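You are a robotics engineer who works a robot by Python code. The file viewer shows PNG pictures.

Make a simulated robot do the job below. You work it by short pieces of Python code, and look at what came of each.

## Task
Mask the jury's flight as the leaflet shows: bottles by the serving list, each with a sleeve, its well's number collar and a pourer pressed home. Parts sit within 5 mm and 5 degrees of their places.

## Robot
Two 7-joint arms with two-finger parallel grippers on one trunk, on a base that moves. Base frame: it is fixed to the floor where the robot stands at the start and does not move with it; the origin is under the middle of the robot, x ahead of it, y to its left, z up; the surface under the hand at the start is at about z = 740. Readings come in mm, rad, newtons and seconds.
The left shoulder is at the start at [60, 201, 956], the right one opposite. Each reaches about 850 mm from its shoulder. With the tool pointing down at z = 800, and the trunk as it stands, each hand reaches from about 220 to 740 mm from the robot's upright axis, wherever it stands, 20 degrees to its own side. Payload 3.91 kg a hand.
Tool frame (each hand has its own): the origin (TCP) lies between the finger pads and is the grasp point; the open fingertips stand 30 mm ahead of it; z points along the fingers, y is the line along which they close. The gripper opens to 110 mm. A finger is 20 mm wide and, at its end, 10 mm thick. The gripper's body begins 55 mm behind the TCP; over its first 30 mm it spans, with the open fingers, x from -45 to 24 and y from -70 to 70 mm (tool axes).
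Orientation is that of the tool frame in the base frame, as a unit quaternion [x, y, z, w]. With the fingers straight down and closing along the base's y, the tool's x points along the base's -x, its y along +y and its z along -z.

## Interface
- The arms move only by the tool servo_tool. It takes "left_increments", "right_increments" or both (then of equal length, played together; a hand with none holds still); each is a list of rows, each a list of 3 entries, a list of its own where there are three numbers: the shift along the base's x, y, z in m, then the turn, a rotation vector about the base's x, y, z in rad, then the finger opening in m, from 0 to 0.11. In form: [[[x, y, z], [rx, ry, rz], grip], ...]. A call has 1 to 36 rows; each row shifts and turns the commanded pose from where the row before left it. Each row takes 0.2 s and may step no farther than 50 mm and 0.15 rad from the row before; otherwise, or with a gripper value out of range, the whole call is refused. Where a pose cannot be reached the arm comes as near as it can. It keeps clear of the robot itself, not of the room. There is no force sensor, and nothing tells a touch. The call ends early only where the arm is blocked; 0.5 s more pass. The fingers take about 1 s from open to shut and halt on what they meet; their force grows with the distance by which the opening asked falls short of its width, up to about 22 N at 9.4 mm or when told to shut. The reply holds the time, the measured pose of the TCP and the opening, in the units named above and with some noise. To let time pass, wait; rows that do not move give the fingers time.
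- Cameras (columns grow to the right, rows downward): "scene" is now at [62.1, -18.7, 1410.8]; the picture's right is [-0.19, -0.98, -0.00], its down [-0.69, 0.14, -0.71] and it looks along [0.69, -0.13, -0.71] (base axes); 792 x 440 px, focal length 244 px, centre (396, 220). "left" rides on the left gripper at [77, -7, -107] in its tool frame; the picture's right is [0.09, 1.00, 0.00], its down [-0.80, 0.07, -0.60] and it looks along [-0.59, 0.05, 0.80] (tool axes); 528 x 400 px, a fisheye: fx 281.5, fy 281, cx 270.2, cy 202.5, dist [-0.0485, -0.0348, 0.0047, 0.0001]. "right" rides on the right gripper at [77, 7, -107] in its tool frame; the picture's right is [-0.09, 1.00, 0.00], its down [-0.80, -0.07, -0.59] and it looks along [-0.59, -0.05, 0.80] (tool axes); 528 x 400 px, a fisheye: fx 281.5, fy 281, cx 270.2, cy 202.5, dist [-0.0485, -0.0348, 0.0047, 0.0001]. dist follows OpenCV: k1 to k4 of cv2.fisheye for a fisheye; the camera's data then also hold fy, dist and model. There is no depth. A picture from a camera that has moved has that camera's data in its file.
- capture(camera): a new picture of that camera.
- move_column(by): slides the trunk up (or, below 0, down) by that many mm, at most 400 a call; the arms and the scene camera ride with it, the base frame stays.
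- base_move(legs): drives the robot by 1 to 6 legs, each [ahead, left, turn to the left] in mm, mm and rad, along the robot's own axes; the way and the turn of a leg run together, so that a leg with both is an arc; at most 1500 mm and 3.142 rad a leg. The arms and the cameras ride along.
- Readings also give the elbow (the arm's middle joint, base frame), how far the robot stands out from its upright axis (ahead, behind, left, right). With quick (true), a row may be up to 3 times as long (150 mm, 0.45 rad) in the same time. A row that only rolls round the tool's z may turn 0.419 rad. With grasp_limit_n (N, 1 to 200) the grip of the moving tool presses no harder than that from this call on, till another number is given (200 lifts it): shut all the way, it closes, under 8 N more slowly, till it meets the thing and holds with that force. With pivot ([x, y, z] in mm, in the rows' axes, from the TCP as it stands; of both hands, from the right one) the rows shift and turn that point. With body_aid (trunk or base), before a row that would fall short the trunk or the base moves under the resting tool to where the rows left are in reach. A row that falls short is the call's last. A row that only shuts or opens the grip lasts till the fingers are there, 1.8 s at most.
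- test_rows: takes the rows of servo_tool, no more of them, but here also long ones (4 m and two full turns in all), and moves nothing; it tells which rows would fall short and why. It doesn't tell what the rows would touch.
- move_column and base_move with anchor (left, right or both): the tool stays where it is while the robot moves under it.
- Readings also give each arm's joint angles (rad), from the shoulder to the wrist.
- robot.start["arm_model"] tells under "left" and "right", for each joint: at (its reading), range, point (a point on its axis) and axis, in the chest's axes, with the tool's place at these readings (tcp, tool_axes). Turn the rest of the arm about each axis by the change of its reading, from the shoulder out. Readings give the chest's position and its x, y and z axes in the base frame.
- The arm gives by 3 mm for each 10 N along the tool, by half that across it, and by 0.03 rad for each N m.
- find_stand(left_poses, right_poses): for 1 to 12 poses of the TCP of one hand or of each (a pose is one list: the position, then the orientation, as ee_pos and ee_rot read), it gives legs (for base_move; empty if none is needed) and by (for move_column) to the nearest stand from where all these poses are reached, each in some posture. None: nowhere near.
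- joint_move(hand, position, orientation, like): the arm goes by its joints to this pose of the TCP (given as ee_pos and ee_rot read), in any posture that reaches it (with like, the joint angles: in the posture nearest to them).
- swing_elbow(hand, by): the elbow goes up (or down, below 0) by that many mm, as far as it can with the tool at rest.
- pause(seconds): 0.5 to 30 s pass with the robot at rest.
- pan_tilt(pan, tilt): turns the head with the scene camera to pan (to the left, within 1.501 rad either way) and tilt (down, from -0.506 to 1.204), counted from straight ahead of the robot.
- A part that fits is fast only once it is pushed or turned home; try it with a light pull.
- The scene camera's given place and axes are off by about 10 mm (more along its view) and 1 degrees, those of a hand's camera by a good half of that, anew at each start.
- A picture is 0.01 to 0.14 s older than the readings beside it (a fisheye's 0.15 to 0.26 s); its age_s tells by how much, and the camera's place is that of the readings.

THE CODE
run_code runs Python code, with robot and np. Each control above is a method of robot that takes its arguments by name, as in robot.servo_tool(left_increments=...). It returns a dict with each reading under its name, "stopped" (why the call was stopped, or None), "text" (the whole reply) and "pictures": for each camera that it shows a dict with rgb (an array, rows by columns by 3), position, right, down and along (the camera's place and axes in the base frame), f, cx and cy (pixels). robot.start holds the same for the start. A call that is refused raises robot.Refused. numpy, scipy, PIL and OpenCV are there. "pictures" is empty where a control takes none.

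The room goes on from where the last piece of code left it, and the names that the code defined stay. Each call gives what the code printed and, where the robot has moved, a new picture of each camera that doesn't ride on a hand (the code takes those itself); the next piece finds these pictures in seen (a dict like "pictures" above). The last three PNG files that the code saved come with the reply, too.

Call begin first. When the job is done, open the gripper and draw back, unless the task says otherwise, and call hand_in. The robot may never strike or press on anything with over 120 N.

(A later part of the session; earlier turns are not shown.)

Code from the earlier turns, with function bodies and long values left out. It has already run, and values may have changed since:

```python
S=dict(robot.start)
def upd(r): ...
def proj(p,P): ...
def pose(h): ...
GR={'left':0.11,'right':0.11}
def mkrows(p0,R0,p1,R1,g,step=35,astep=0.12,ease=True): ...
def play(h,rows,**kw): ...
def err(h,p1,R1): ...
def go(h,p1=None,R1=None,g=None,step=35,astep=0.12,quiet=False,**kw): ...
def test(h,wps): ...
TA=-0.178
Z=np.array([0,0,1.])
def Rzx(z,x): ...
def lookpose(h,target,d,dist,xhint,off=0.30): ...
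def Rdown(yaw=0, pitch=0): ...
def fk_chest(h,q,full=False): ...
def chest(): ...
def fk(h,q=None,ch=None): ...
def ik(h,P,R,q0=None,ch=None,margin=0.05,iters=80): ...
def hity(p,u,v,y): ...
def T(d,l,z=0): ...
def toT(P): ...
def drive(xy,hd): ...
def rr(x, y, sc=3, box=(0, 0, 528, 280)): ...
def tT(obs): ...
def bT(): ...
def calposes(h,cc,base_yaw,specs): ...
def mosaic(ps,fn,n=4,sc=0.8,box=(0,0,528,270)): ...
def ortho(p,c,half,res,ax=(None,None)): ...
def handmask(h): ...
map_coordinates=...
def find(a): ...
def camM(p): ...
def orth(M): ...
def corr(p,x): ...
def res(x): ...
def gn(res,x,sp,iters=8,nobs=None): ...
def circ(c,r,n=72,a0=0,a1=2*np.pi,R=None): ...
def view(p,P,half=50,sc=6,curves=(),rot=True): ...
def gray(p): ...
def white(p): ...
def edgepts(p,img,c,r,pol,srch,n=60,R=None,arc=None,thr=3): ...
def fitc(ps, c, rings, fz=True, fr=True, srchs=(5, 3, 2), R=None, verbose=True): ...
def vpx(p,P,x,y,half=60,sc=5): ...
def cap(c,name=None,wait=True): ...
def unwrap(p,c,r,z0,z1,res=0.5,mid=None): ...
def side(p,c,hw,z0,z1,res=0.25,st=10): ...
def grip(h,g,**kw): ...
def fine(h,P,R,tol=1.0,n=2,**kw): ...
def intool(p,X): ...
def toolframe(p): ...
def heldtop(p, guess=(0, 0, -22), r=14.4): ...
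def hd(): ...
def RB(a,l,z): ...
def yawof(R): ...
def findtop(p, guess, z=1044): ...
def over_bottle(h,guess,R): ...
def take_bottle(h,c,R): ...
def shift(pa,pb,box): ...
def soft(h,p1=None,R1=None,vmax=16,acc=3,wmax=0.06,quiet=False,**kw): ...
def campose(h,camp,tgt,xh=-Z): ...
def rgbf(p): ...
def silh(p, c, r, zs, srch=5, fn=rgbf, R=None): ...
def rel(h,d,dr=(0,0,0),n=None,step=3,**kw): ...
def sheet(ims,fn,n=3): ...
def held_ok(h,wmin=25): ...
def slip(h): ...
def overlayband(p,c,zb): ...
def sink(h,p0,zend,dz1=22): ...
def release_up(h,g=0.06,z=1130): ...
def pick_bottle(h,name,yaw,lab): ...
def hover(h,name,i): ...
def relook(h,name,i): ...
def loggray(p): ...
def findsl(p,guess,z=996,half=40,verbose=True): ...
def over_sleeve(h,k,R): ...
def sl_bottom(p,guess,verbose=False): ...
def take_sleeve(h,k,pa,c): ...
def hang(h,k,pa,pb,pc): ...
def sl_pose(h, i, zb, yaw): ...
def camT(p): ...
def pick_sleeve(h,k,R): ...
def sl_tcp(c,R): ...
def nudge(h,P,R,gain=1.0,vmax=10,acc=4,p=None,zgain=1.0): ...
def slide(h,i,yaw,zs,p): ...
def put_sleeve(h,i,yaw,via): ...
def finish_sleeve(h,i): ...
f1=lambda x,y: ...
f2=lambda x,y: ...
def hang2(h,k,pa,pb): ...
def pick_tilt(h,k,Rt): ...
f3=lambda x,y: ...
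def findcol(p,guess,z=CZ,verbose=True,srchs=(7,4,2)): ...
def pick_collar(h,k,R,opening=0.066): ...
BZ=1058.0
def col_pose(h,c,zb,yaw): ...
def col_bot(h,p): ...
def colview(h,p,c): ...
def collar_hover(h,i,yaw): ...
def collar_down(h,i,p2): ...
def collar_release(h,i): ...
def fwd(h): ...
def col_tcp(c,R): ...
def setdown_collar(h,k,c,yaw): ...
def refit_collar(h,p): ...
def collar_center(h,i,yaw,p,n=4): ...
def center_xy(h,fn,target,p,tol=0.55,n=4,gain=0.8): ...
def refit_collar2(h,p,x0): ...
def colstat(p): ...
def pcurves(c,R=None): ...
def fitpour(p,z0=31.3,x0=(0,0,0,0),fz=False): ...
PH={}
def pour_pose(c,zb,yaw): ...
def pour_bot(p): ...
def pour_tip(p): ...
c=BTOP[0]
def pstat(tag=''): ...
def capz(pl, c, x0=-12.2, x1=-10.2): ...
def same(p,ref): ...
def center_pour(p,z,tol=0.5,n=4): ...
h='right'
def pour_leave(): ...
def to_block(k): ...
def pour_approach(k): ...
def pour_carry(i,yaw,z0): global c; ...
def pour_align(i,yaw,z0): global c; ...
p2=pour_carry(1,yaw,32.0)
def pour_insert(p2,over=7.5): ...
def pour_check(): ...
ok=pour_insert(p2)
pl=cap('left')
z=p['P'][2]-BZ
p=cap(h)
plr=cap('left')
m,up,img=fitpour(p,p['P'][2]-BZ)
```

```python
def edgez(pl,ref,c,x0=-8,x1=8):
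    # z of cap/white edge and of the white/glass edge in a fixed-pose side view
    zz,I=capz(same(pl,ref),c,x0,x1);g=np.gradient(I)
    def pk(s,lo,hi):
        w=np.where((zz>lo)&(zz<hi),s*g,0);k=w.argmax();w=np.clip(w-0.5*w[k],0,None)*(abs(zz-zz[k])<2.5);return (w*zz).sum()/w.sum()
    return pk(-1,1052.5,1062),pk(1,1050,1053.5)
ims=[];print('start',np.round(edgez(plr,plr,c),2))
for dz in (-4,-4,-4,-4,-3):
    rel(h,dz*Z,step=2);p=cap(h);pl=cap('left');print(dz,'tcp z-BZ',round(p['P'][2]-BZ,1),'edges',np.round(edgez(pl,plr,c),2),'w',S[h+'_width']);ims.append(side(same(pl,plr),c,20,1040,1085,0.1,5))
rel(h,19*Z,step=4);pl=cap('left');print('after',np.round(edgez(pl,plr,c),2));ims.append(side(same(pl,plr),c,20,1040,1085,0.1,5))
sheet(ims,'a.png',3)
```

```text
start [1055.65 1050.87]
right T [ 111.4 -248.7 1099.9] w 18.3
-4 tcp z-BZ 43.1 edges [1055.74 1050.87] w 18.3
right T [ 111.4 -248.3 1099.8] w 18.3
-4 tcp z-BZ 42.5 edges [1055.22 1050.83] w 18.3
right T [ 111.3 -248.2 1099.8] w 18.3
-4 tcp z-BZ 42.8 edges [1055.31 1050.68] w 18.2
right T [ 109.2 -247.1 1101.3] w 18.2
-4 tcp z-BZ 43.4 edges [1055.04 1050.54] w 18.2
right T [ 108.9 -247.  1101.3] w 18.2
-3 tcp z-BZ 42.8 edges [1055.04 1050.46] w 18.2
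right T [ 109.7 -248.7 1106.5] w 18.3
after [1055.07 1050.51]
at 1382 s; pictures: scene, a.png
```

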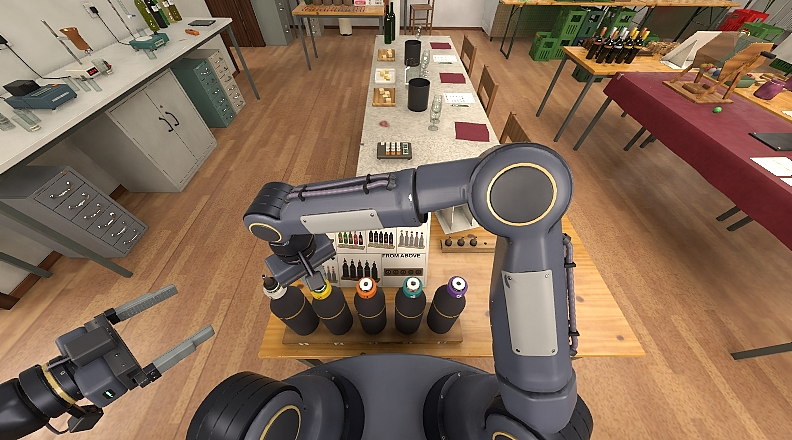

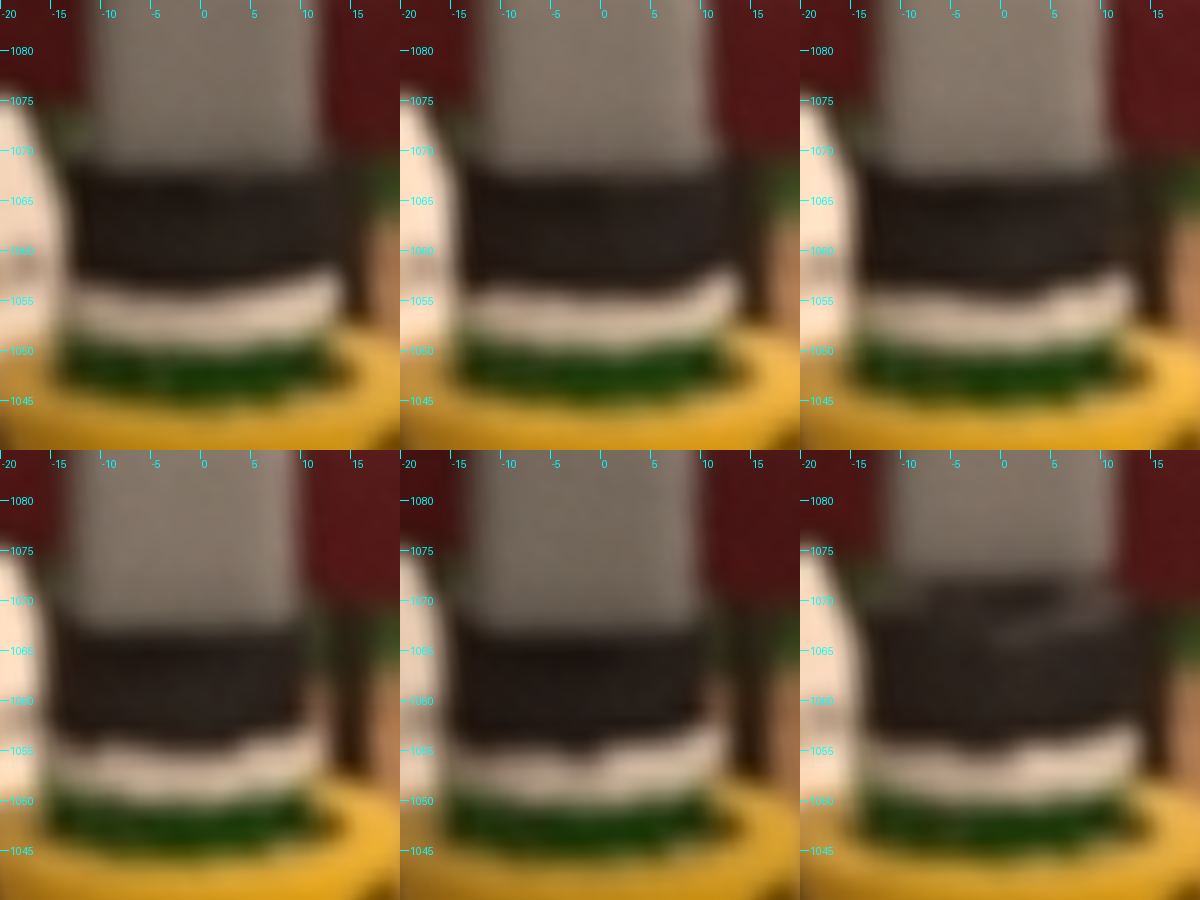

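```python
def pour_check(lim=2,rise=6):
    grip(h,0.045);p=cap(h);z=p['P'][2]-BZ
    rel(h,(33-z)*Z,step=4);p=cap(h)
    p,m=center_pour(p,p['P'][2]-BZ,tol=0.6,n=3)
    w=grip(h,0.0,grasp_limit_n=lim);pa_=cap(h);la=cap('left');z0=pa_['P'][2]-BZ;print('pinch w',w,'z',round(z0,1));ma=fitpour(pa_,z0,fz=True)[0]
    rel(h,rise*Z,step=1.5);pb_=cap(h);lb=cap('left');z1=pb_['P'][2]-BZ
    for zz in (z0,(z0+z1)/2,z1): fitpour(pb_,zz,x0=(ma[0]+.5,ma[1],0,0),fz=True)
    print('hand rose',round(z1-z0,1),'w',S[h+'_width'])
    sheet([view(toolframe(q),np.array([0,0,18.]),(56,60),5,[]) for q in (pa_,pb_)]+[side(same(q,la),c,28,1035,1095,0.1,5) for q in (la,lb)],'b.png',2)
pour_check()
```

```text
right T [ 112.  -248.4 1090.3] w 45.2
m [ 1.31 -0.01 33.1 ] tilt y,x deg [0.2 0.1] med 0.06 91
right T [ 109.6 -249.6 1091. ] w 45.2
m [-0.64 -0.45 33.1 ] tilt y,x deg [0.3 0. ] med 0.09 89
pinch w 27.2 z 33.5
m [ 0.33  0.07 32.25] tilt y,x deg [0.  0.2] med 0.08 88
right T [ 110.3 -248.7 1096.7] w 27.3
m [ 1.28  0.3  33.17] tilt y,x deg [ 0.1 -0.2] med 0.14 90
m [ 1.3   0.3  33.14] tilt y,x deg [ 0.1 -0.2] med 0.15 91
m [ 1.32  0.47 31.09] tilt y,x deg [-10.9  -0.8] med 0.13 49
hand rose 5.4 w 27.2
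at 1392 s; pictures: scene, b.png
```

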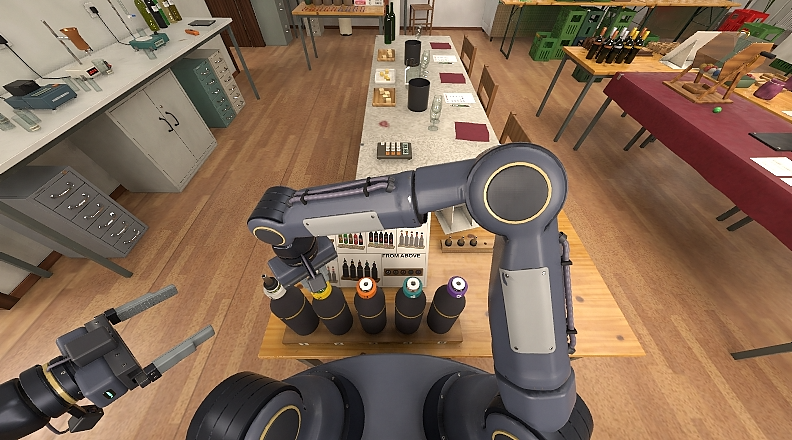

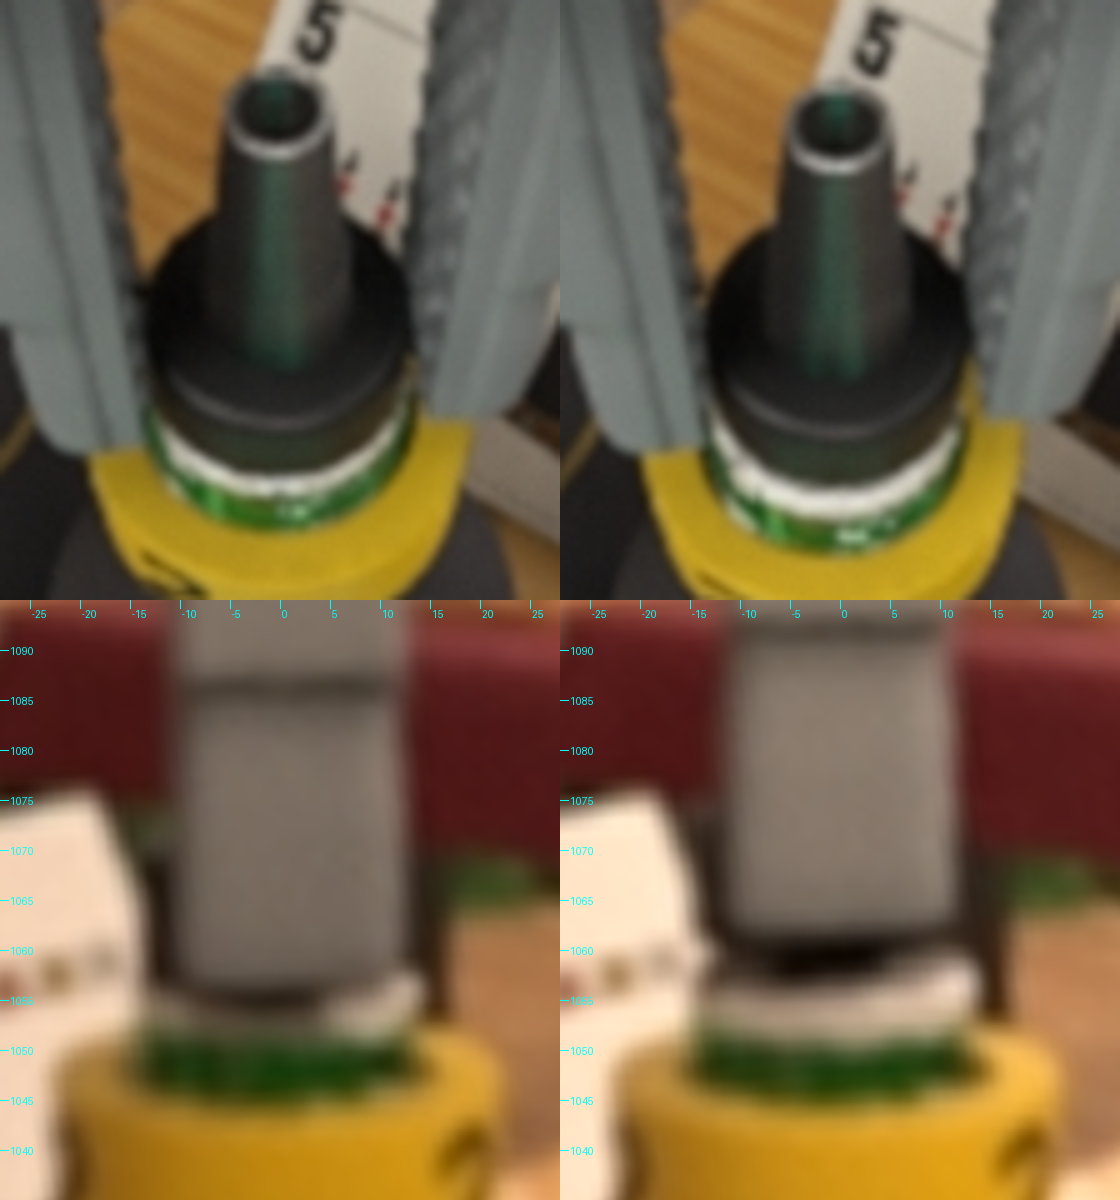

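```python
def pour_press(over=10,verbose=True):
    grip(h,0.04,grasp_limit_n=200)
    p=cap(h);rel(h,(BZ+47-p['P'][2])*Z,step=4);p=cap(h)
    p,m=center_pour(p,p['P'][2]-BZ,tol=0.7,n=3)
    grip(h,0.018);p=cap(h);l0=cap('left');z=p['P'][2]-BZ
    rel(h,-(z-43+over)*Z,step=2);p1=cap(h);l1=cap('left');print('pressed: tcp z-BZ',round(p1['P'][2]-BZ,1))
    rel(h,(over+4)*Z,step=4);p2=cap(h);l2=cap('left')
    print('edges',[np.round(edgez(l,l0,c),2) for l in (l0,l1,l2)])
    sheet([side(same(l,l0),c,20,1040,1085,0.1,5) for l in (l0,l1,l2)],'a.png',3)
rel(h,-4*Z,step=2)
pour_press()
pour_check(1,6)
```

```text
right T [ 110.9 -249.5 1092.7] w 27.3
right T [ 108.  -247.5 1105.8] w 39.9
m [-0.85 -1.26 47.21] tilt y,x deg [0.3 0.2] med 0.11 93
right T [ 109.9 -248.3 1104.6] w 39.9
m [ 0.01 -0.45 47.21] tilt y,x deg [0.5 0.2] med 0.09 93
right T [ 110.8 -248.2 1101.6] w 18.1
pressed: tcp z-BZ 44.1
right T [ 110.4 -248.1 1104.8] w 18.1
edges [array([1055.82, 1050.97]), array([1055.36, 1050.82]), array([1055.73, 1050.85])]
right T [ 112.2 -248.1 1091.3] w 45.2
m [ 1.56 -0.38 34.14] tilt y,x deg [0.4 0.4] med 0.07 84
right T [ 110.6 -248.9 1091.3] w 45.2
m [ 0.63  0.03 34.14] tilt y,x deg [0.6 0.2] med 0.1 93
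pinch w 27.3 z 33.4
m [ 1.4   0.05 33.4 ] tilt y,x deg [0.4 0.2] med 0.07 93
right T [ 110.3 -251.2 1097.2] w 27.6
m [ 0.1   0.23 38.88] tilt y,x deg [ 0.3 -0.2] med 0.06 89
m [ 0.09  0.23 38.9 ] tilt y,x deg [ 0.3 -0.2] med 0.07 89
m [ 0.07  0.23 38.96] tilt y,x deg [ 0.3 -0.3] med 0.06 89
hand rose 6.4 w 27.3
at 1416 s; pictures: scene, a.png, b.png
```

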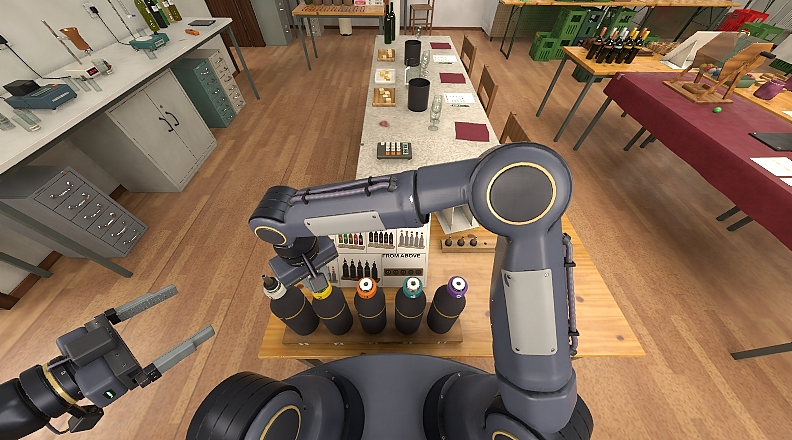

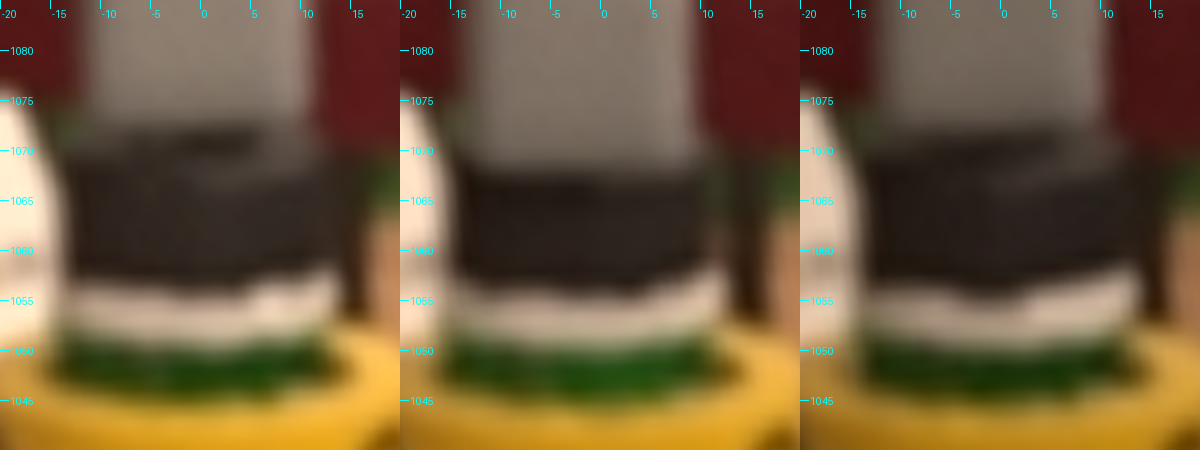

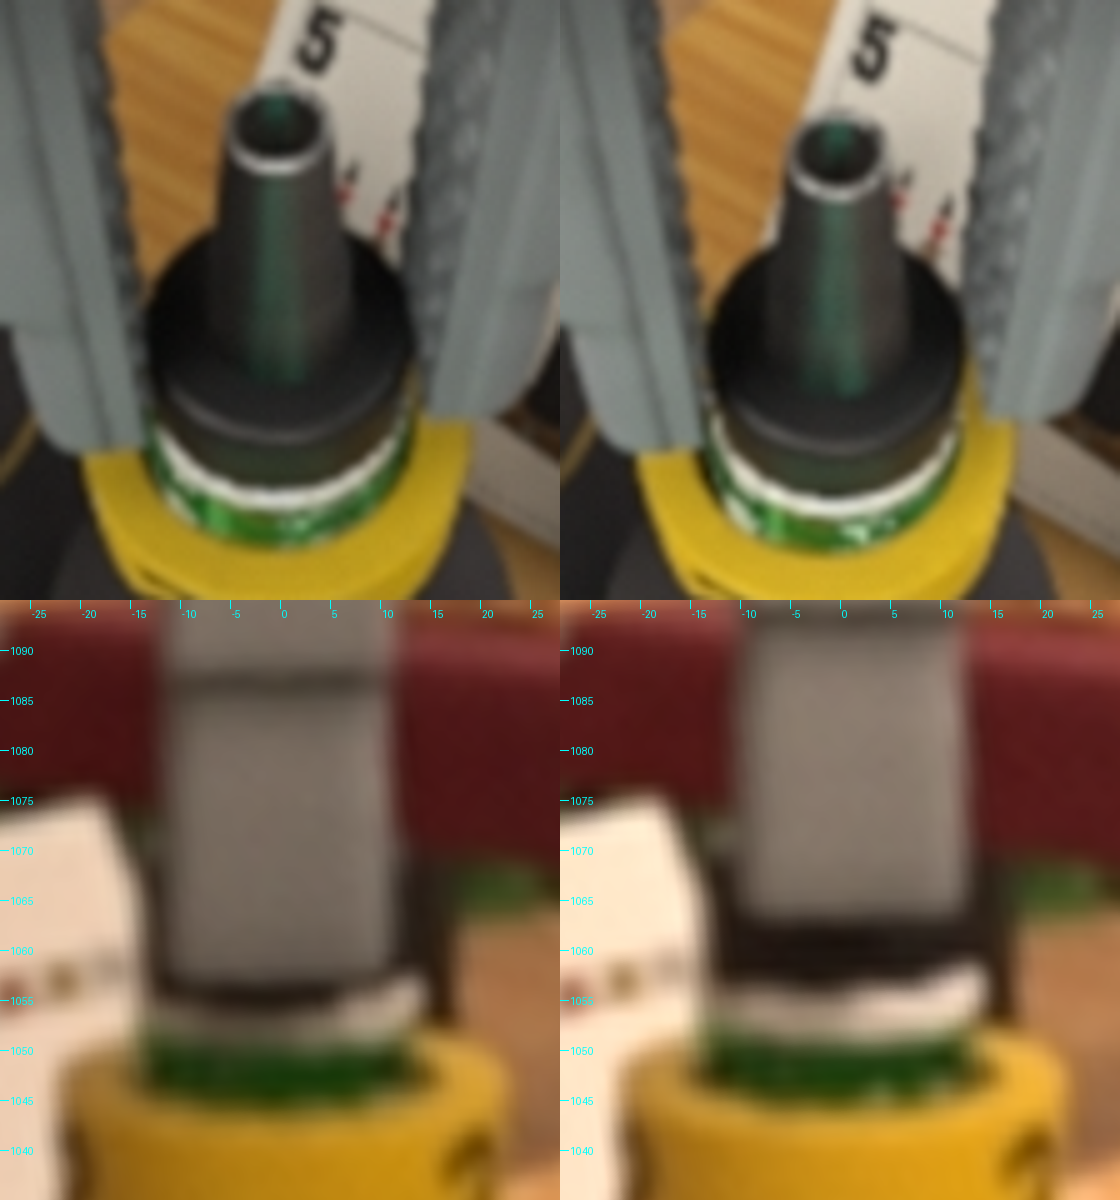

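```python
def pour_take(k):
    to_block(k);p2=pour_approach(k)
    w=grip(h,0.0,grasp_limit_n=200);pa_=cap(h);z0=(pa_['P'][2]+p2['P'][2])/2-762;print('w',w,'z0',z0)
    assert held_ok(h,20)
    rel(h,30*Z,step=3);p4=cap(h);assert held_ok(h,20)
    rel(h,40*Z,step=5);p5=cap(h);assert held_ok(h,20)
    for q in (pa_,p5): m,up,img=fitpour(q,z0)
    sheet([view(toolframe(q),np.array([0,0,18.]),(56,60),5,[]) for q in (pa_,p5)],'b.png',2)
    return z0
pour_leave();z0=pour_take(2)
```

```text
elbow [  56. -559. 1410.]
elbow [ -12. -777. 1414.]
right at [ 704.5 -473.5  961.7] err [ 3.7 -2.9 -1.7] [-0.002  0.    -0.002] w 46.3 t 1426.0
elbow [ 150. -766. 1257.]
T [ 412.2 -738.4  762. ] r [13.5 13.5] n 44 med 0.13 inl 0.98
right T [ 413.3 -739.1  794.2] w 46.3
m [ 0.63  0.46 32.7 ] tilt y,x deg [ 0.8 -0.3] med 0.13 93
z in tool 32.702077975104885
w 27.0 z0 32.58572083643935
right T [ 411.6 -738.5  823.1] w 27.0
right T [ 413.5 -739.2  863.9] w 27.0
m [ 0.29  0.15 32.59] tilt y,x deg [ 0.9 -0.3] med 0.11 93
m [ 0.14  0.14 32.59] tilt y,x deg [ 0.8 -0.2] med 0.15 81
at 1441 s; pictures: scene, b.png
```

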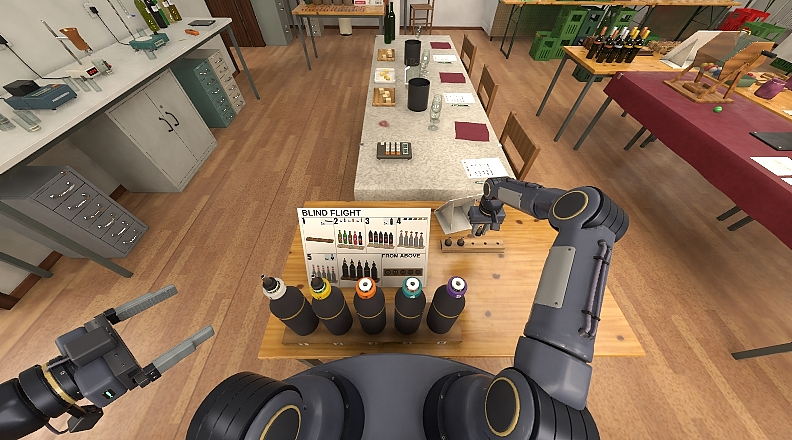

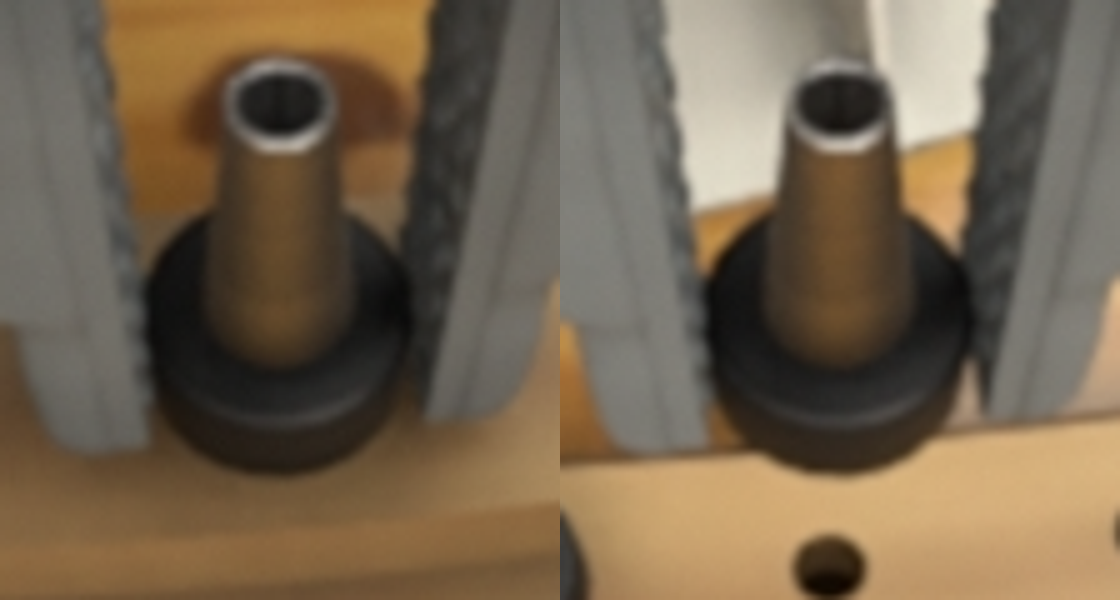

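```python
yaw=TA+0.55
p2=pour_carry(2,yaw,32.4)
```

```text
every row is in reach
elbow [  27. -652. 1433.]
m [ 0.45  0.22 31.78] tilt y,x deg [ 0.4 -0.2] med 0.11 86
m [ 0.16  0.23 32.4 ] tilt y,x deg [ 0.7 -0.3] med 0.13 86
T [ 112.2 -355.  1058. ] r [14.3   5.15] n 97 med 0.23 inl 0.92
prior [ 111.4 -355.  1058. ]
[-0.7  0.3 14.6]
right T [ 112.8 -355.5 1107.4] w 27.0
[ 0.2 -0.4  2.7]
at 1457 s; pictures: scene, a.png
```

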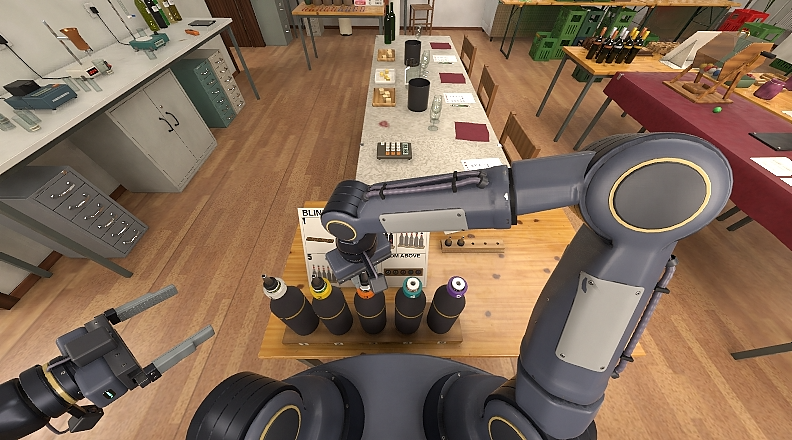

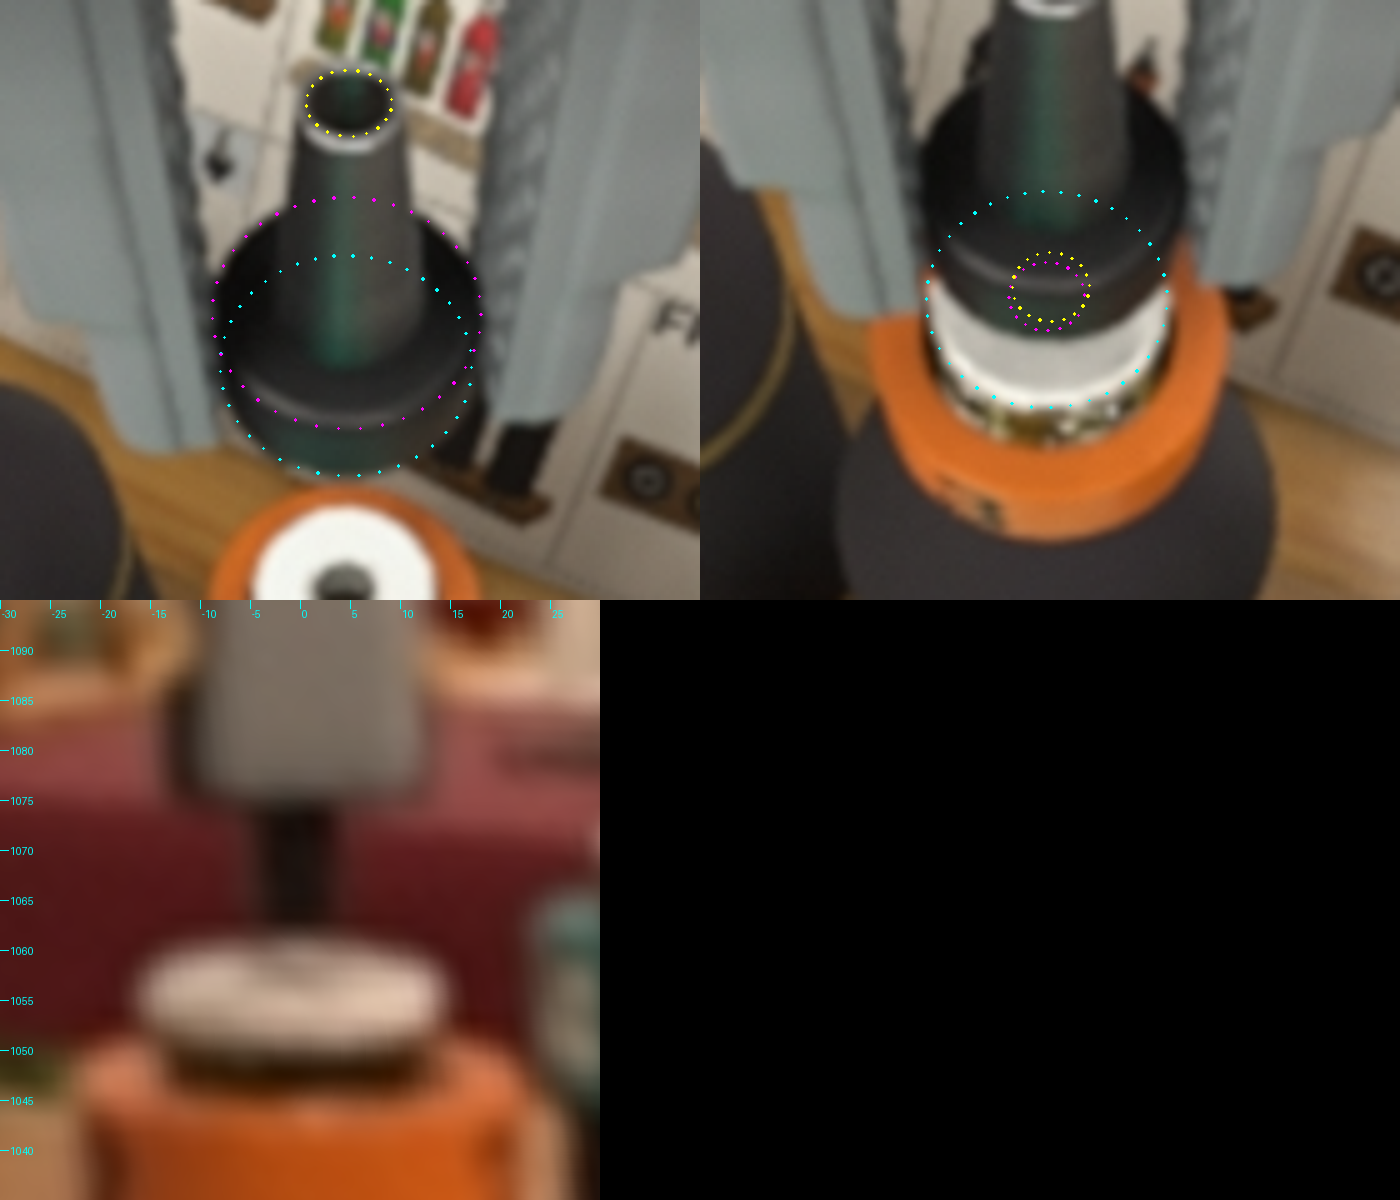

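```python
z=pour_tip(p2)[2]-BZ
rel(h,-(z+6)*Z,step=2);p3,pl3=pstat('in');zb=pour_bot(p3)[2]-BZ
assert zb<11.5
rel(h,-(zb-3)*Z,step=2);p3,pl3=pstat('3 mm short')
grip(h,0.045);pl=cap('left');pp=cap(h);fitpour(pp,pp['P'][2]-BZ,fz=True);print(pp['P'][2]-BZ)
sheet([view(pp,c,(60,60),5,[]),side(pl,c,30,1035,1095,0.1,5)],'a.png',2)
pour_check(1,6)
```

```text
right T [ 111.4 -356.  1101. ] w 27.0
in cap bottom above top [-1.1 -0.6 10. ] w 27.0
right T [ 112.  -356.2 1093.7] w 27.0
3 mm short cap bottom above top [-0.4 -0.   3.5] w 27.0
m [-0.53  0.07 34.82] tilt y,x deg [ 0.5 -0.1] med 0.07 86
34.29689098755398
right T [ 111.1 -356.1 1091.2] w 44.6
m [-0.17  1.29 33.21] tilt y,x deg [ 0.1 -0.2] med 0.08 89
right T [ 111.8 -355.3 1090.4] w 44.6
m [ 0.54  0.37 33.21] tilt y,x deg [ 0.2 -0.1] med 0.07 85
pinch w 28.1 z 32.1
m [ 0.56  0.35 31.25] tilt y,x deg [ 0.  -0.2] med 0.11 90
right T [ 110.8 -355.3 1095.7] w 28.0
m [ 3.08  0.65 27.89] tilt y,x deg [-3.7  0.1] med 0.13 61
m [-0.47  0.2  38.04] tilt y,x deg [ 0.4 -0.4] med 0.1 89
m [-0.51  0.19 38.14] tilt y,x deg [ 0.4 -0.4] med 0.11 88
hand rose 6.8 w 27.8
at 1472 s; pictures: scene, a.png, b.png
```

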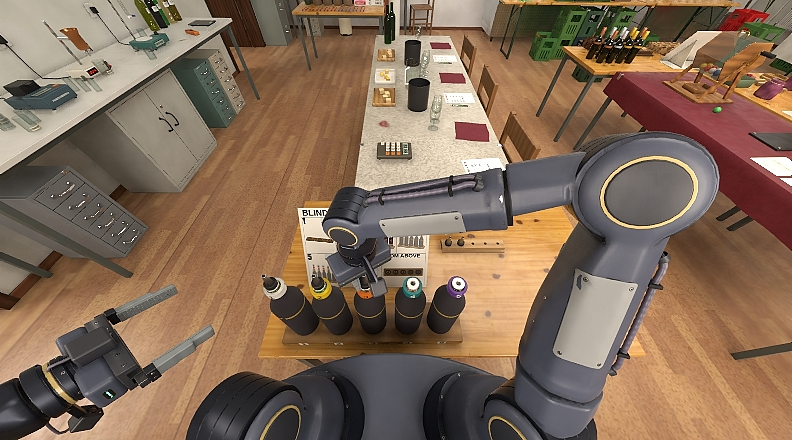

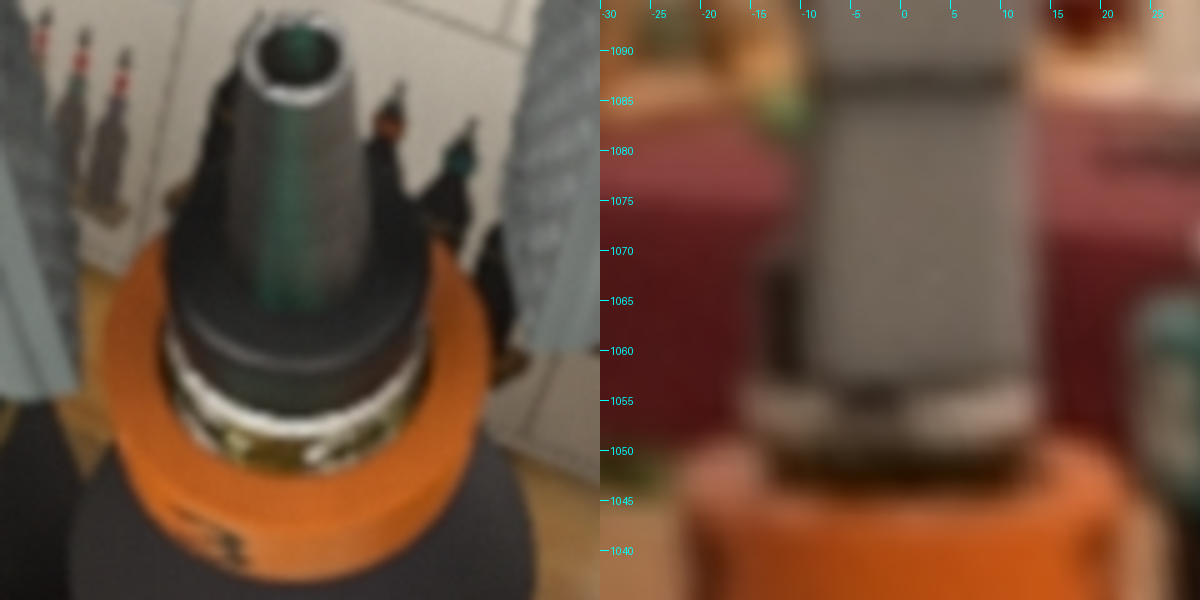

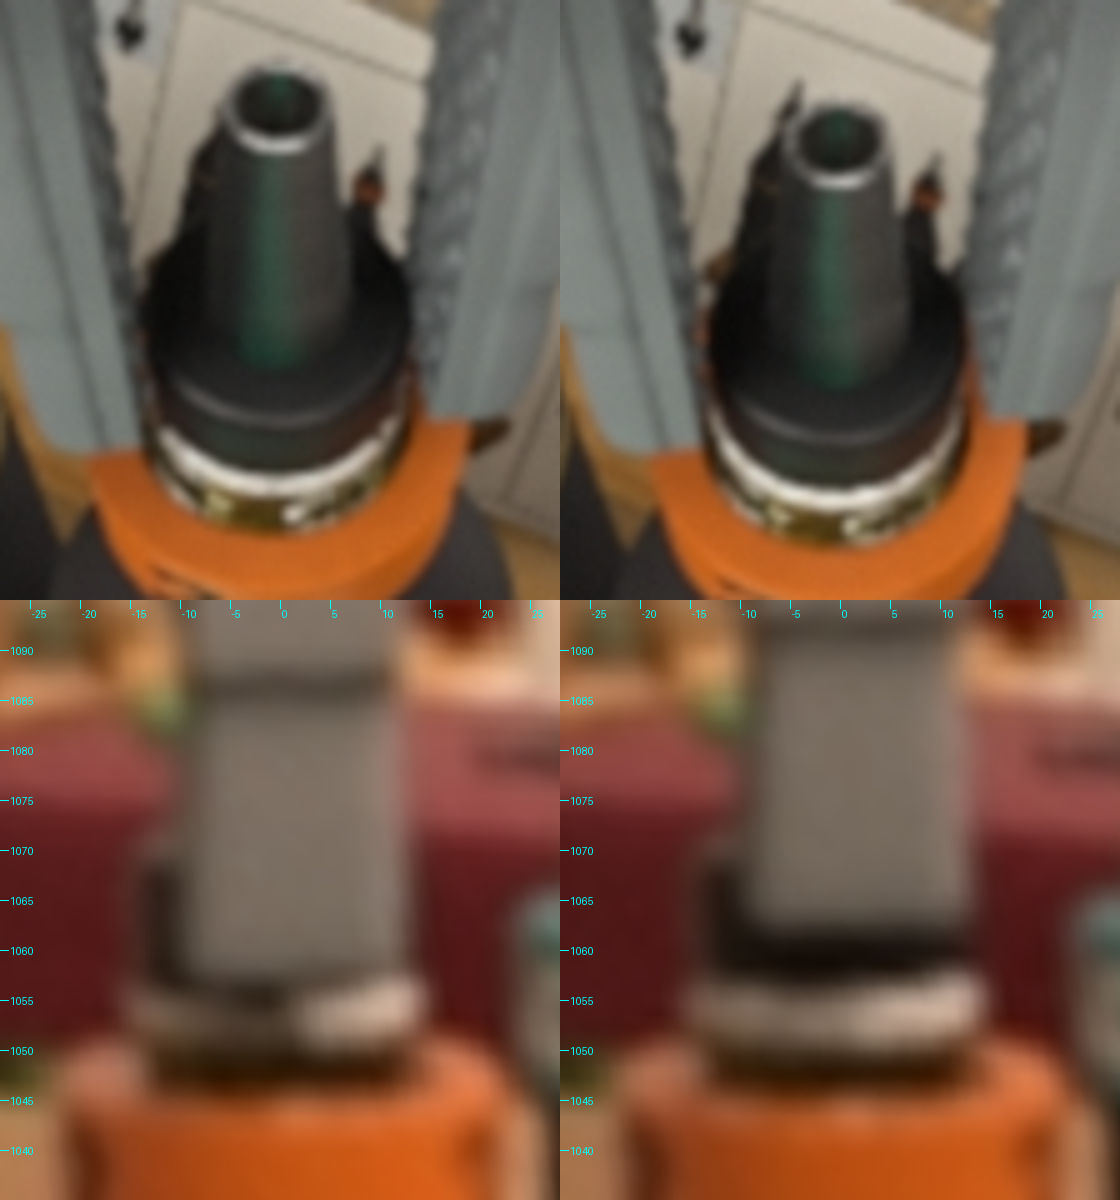

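```python
def linez(pl,ref,c,lo=1080,hi=1098):
    q=same(pl,ref);dc=np.asarray(c)-q['position'];dc[2]=0;dc/=np.linalg.norm(dc);e=np.cross(dc,Z)
    a=np.linspace(-5,8,14);zz=np.arange(lo,hi,.1);G=np.array([c[0],c[1],0])+a[None,:,None]*e+zz[:,None,None]*Z
    uv=proj(q,G);I=map_coordinates(gray(q),[uv[...,1],uv[...,0]],order=3).mean(1);k=I.argmin();w=np.clip(I[k]+0.5*(np.median(I)-I[k])-I,0,None)*(abs(zz-zz[k])<2.5)
    return (w*zz).sum()/w.sum()
def regrip(z=32.5):
    grip(h,0.045,grasp_limit_n=200);p=cap(h)
    rel(h,(BZ+z-1.5-p['P'][2])*Z,step=4);rel(h,1.5*Z);p=cap(h)
    p,m=center_pour(p,p['P'][2]-BZ,tol=0.5,n=3)
    grip(h,0.0);return cap(h)
def steptest(n=7,d=0.7):
    l0=cap('left');z0=linez(l0,l0,c);r0=pose(h)[0];out=[];ls=[l0]
    for k in range(1,n+1):
        upd(robot.servo_tool(right_increments=[[[0,0,d/1000],[0,0,0],GR[h]]]));l=cap('left');ls.append(l)
        print('asked',round(k*d,1),'seen',round(linez(l,l0,c)-z0,2),'read',(toT(pose(h)[0])-toT(r0)).round(1))
    sheet([side(same(l,l0),c,20,1040,1100,0.1,5) for l in (ls[0],ls[len(ls)//2],ls[-1])],'a.png',3)
p=regrip();fitpour(p,p['P'][2]-BZ)
steptest(6,0.7)
```

```text
right T [ 111.  -354.6 1090. ] w 44.8
right T [ 111.1 -354.7 1090. ] w 44.8
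m [-0.22 -0.5  32.75] tilt y,x deg [ 0.3 -0.3] med 0.07 86
m [-0.3   0.16 34.08] tilt y,x deg [ 0.7 -0.5] med 0.07 87
asked 0.7 seen -0.04 read [ 0.3 -0.  -0.1]
asked 1.4 seen 0.01 read [0.1 0.  0. ]
asked 2.1 seen 0.04 read [0. 0. 0.]
asked 2.8 seen -0.07 read [-0.1  0.8 -0.2]
asked 3.5 seen 4.45 read [ 0.3 -0.5  3.8]
asked 4.2 seen 3.93 read [ 0.3 -0.6  3.6]
at 1482 s; pictures: scene, a.png
```

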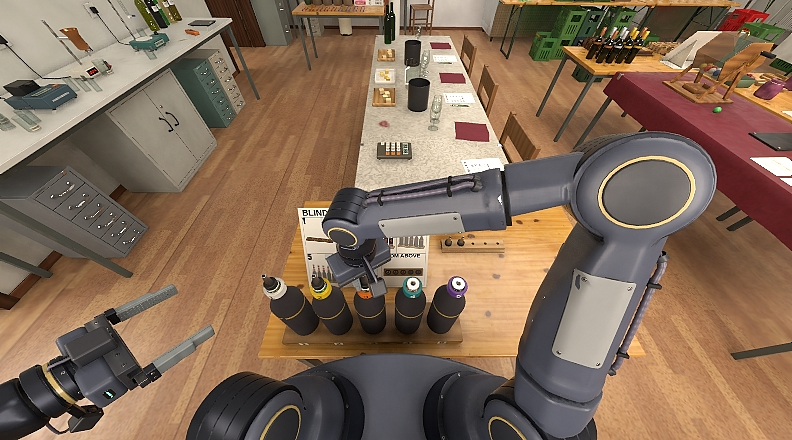

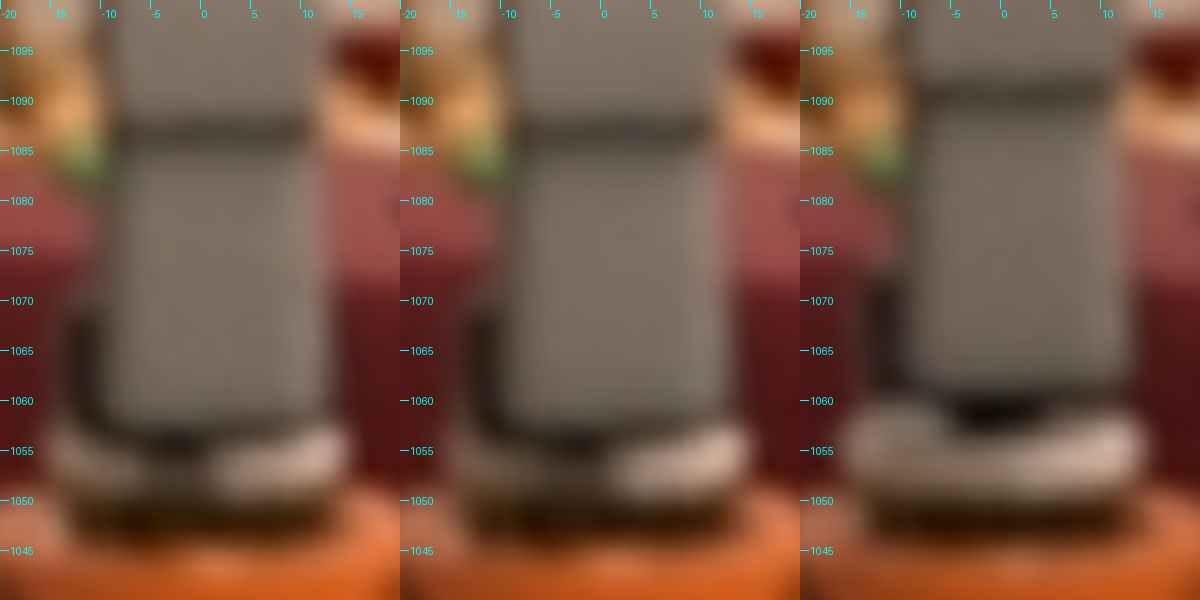

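```python
steptest(7,0.7)
```

```text
asked 0.7 seen 1.67 read [-0.2  0.4  0.8]
asked 1.4 seen 1.65 read [-0.2  0.4  0.7]
asked 2.1 seen 2.13 read [-0.6  0.4  1.3]
asked 2.8 seen 3.2 read [0.3 1.5 2.5]
asked 3.5 seen 3.14 read [0.4 1.4 2.5]
asked 4.2 seen 4.83 read [-1.3  0.8  3.5]
asked 4.9 seen 5.11 read [-0.9  0.   3.5]
at 1489 s; pictures: scene, a.png
```

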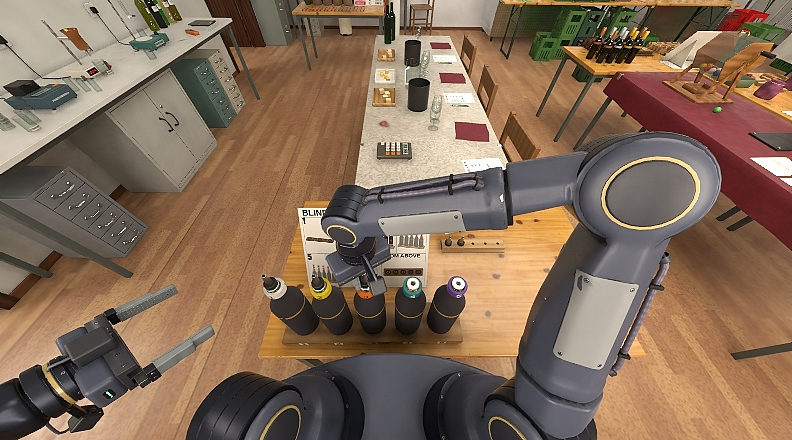

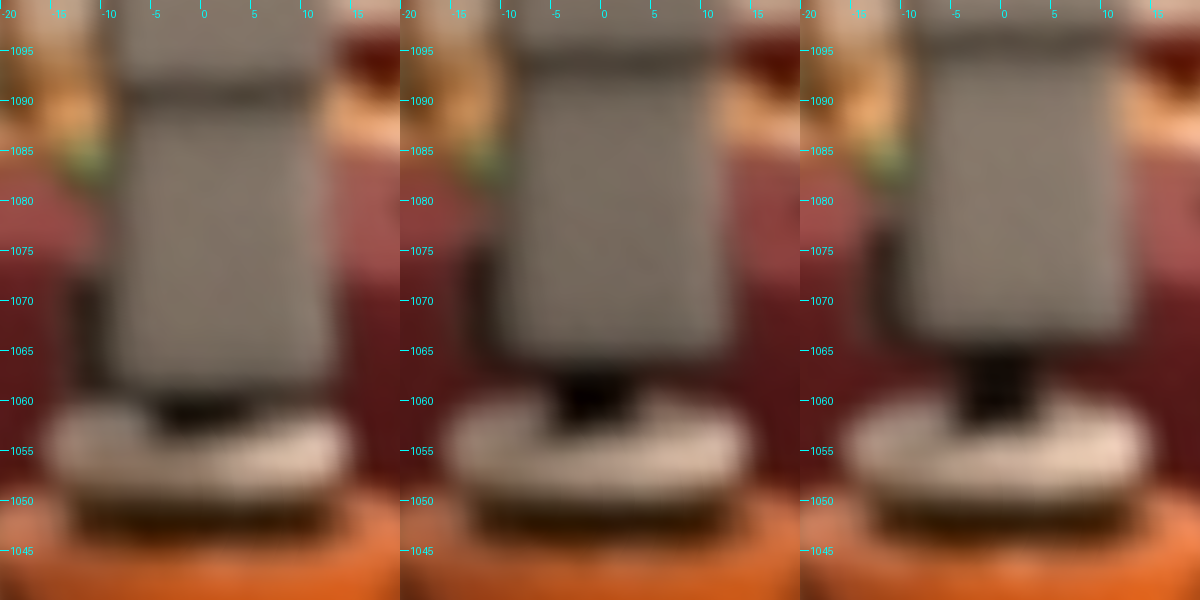

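```python
def press_test(zb,over=7.5,pull=2.1):
    # zb: present height of the cap above the stopper; full grip on the cap
    rel(h,-(zb+over)*Z,step=1.5);p5=cap(h);l0=cap('left');z0=linez(l0,l0,c);r0=pose(h)[0];mz=fitpour(p5,p5['P'][2]-BZ,fz=True)[0][2]
    print('pressed: tcp above top',round(p5['P'][2]-BZ,1))
    rel(h,(over-1)*Z,step=2)
    res=[]
    for k,dz in enumerate((1,pull/2,pull/2)):
        upd(robot.servo_tool(right_increments=[[[0,0,dz/1000],[0,0,0],GR[h]]]));l=cap('left');res.append(linez(l,l0,c)-z0)
        print('asked',round(k*pull/2,1),'seen',round(res[-1],2),'read',(toT(pose(h)[0])-toT(r0)).round(1))
    rel(h,-(pull+over)*Z,step=1.5);p6=cap(h);l2=cap('left');print('pressed again: seen',round(linez(l2,l0,c)-z0,2))
    rel(h,(over-1.5)*Z,step=2)
    sheet([side(same(q,l0),c,20,1040,1100,0.1,5) for q in (l0,l,l2)]+[view(p6,c+[0,0,10],(40,60),5,[])],'a.png',4)
    return res
p=cap(h);m,up,img=fitpour(p,33.5,fz=True);zb=p['P'][2]-BZ-34.0;print(zb)
res=press_test(zb)
```

```text
m [ 0.6   0.32 32.24] tilt y,x deg [ 0.1 -0.3] med 0.1 91
7.595459189008807
right T [ 110.9 -354.7 1091.1] w 26.5
m [ 0.65  0.4  31.49] tilt y,x deg [-0.3 -0.5] med 0.08 89
pressed: tcp above top 33.6
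right T [ 111.4 -354.7 1091.1] w 26.5
asked 0.0 seen -0.12 read [-0.3  1.2  0.3]
asked 1.1 seen -0.06 read [-0.6  1.   0.3]
asked 2.1 seen 3.33 read [-0.3 -0.9  3. ]
right T [ 112.  -354.5 1091.7] w 26.5
pressed again: seen -0.01
right T [ 111.8 -354.7 1091.7] w 26.5
at 1500 s; pictures: scene, a.png
```

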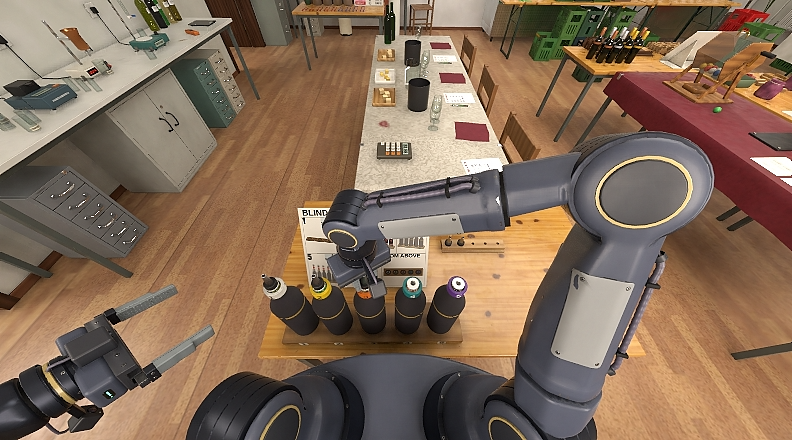

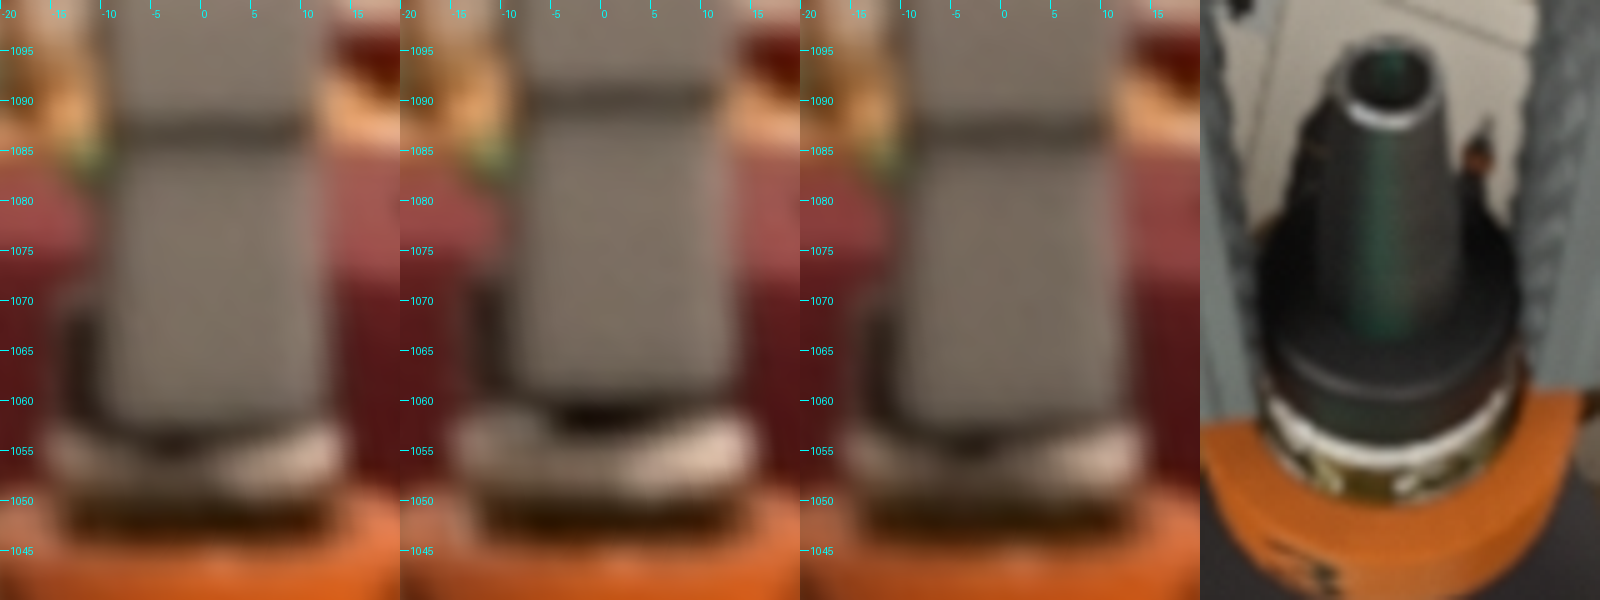

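```python
pour_leave();to_block(1);p2=pour_approach(1)
w=grip(h,0.0,grasp_limit_n=200);pa_=cap(h);z0=(pa_['P'][2]+p2['P'][2])/2-762;print('w',w,'z0',z0)
r0=pose(h)[0]
rel(h,-5*Z,step=1.5);cap(h);rel(h,4*Z,step=2);cap(h);print((toT(pose(h)[0])-toT(r0)).round(1))
for k in range(7):
    upd(robot.servo_tool(right_increments=[[[0,0,0.7/1000],[0,0,0],GR[h]]]));p=cap(h)
    print('asked',round(-1+0.7*(k+1),1),'read',(toT(pose(h)[0])-toT(r0)).round(1),'fused',round(p['P'][2]-pa_['P'][2],1))
```

```text
elbow [  25. -652. 1434.]
elbow [ -11. -780. 1411.]
elbow [ 156. -750. 1261.]
T [ 413.1 -687.5  762. ] r [13.5 13.5] n 44 med 0.14 inl 0.86
right T [ 411.3 -689.6  793.7] w 45.8
m [-0.18 -0.36 32.14] tilt y,x deg [ 0.5 -0.1] med 0.08 93
z in tool 32.14325019017849
w 26.7 z0 32.373706215853645
right T [ 411.7 -689.   794. ] w 26.7
right T [ 411.4 -687.5  794.6] w 26.7
[0.1 1.3 0.6]
asked -0.3 read [0.1 1.2 1.2] fused 0.4
asked 0.4 read [0.1 1.2 1.2] fused 0.4
asked 1.1 read [0.4 2.4 2.3] fused 2.3
asked 1.8 read [0.4 2.4 2.3] fused 2.3
asked 2.5 read [-0.2  0.9  3.3] fused 2.8
asked 3.2 read [0.5 2.1 4.7] fused 4.4
asked 3.9 read [-0.8  0.7  4. ] fused 4.0
at 1527 s; pictures: scene
```

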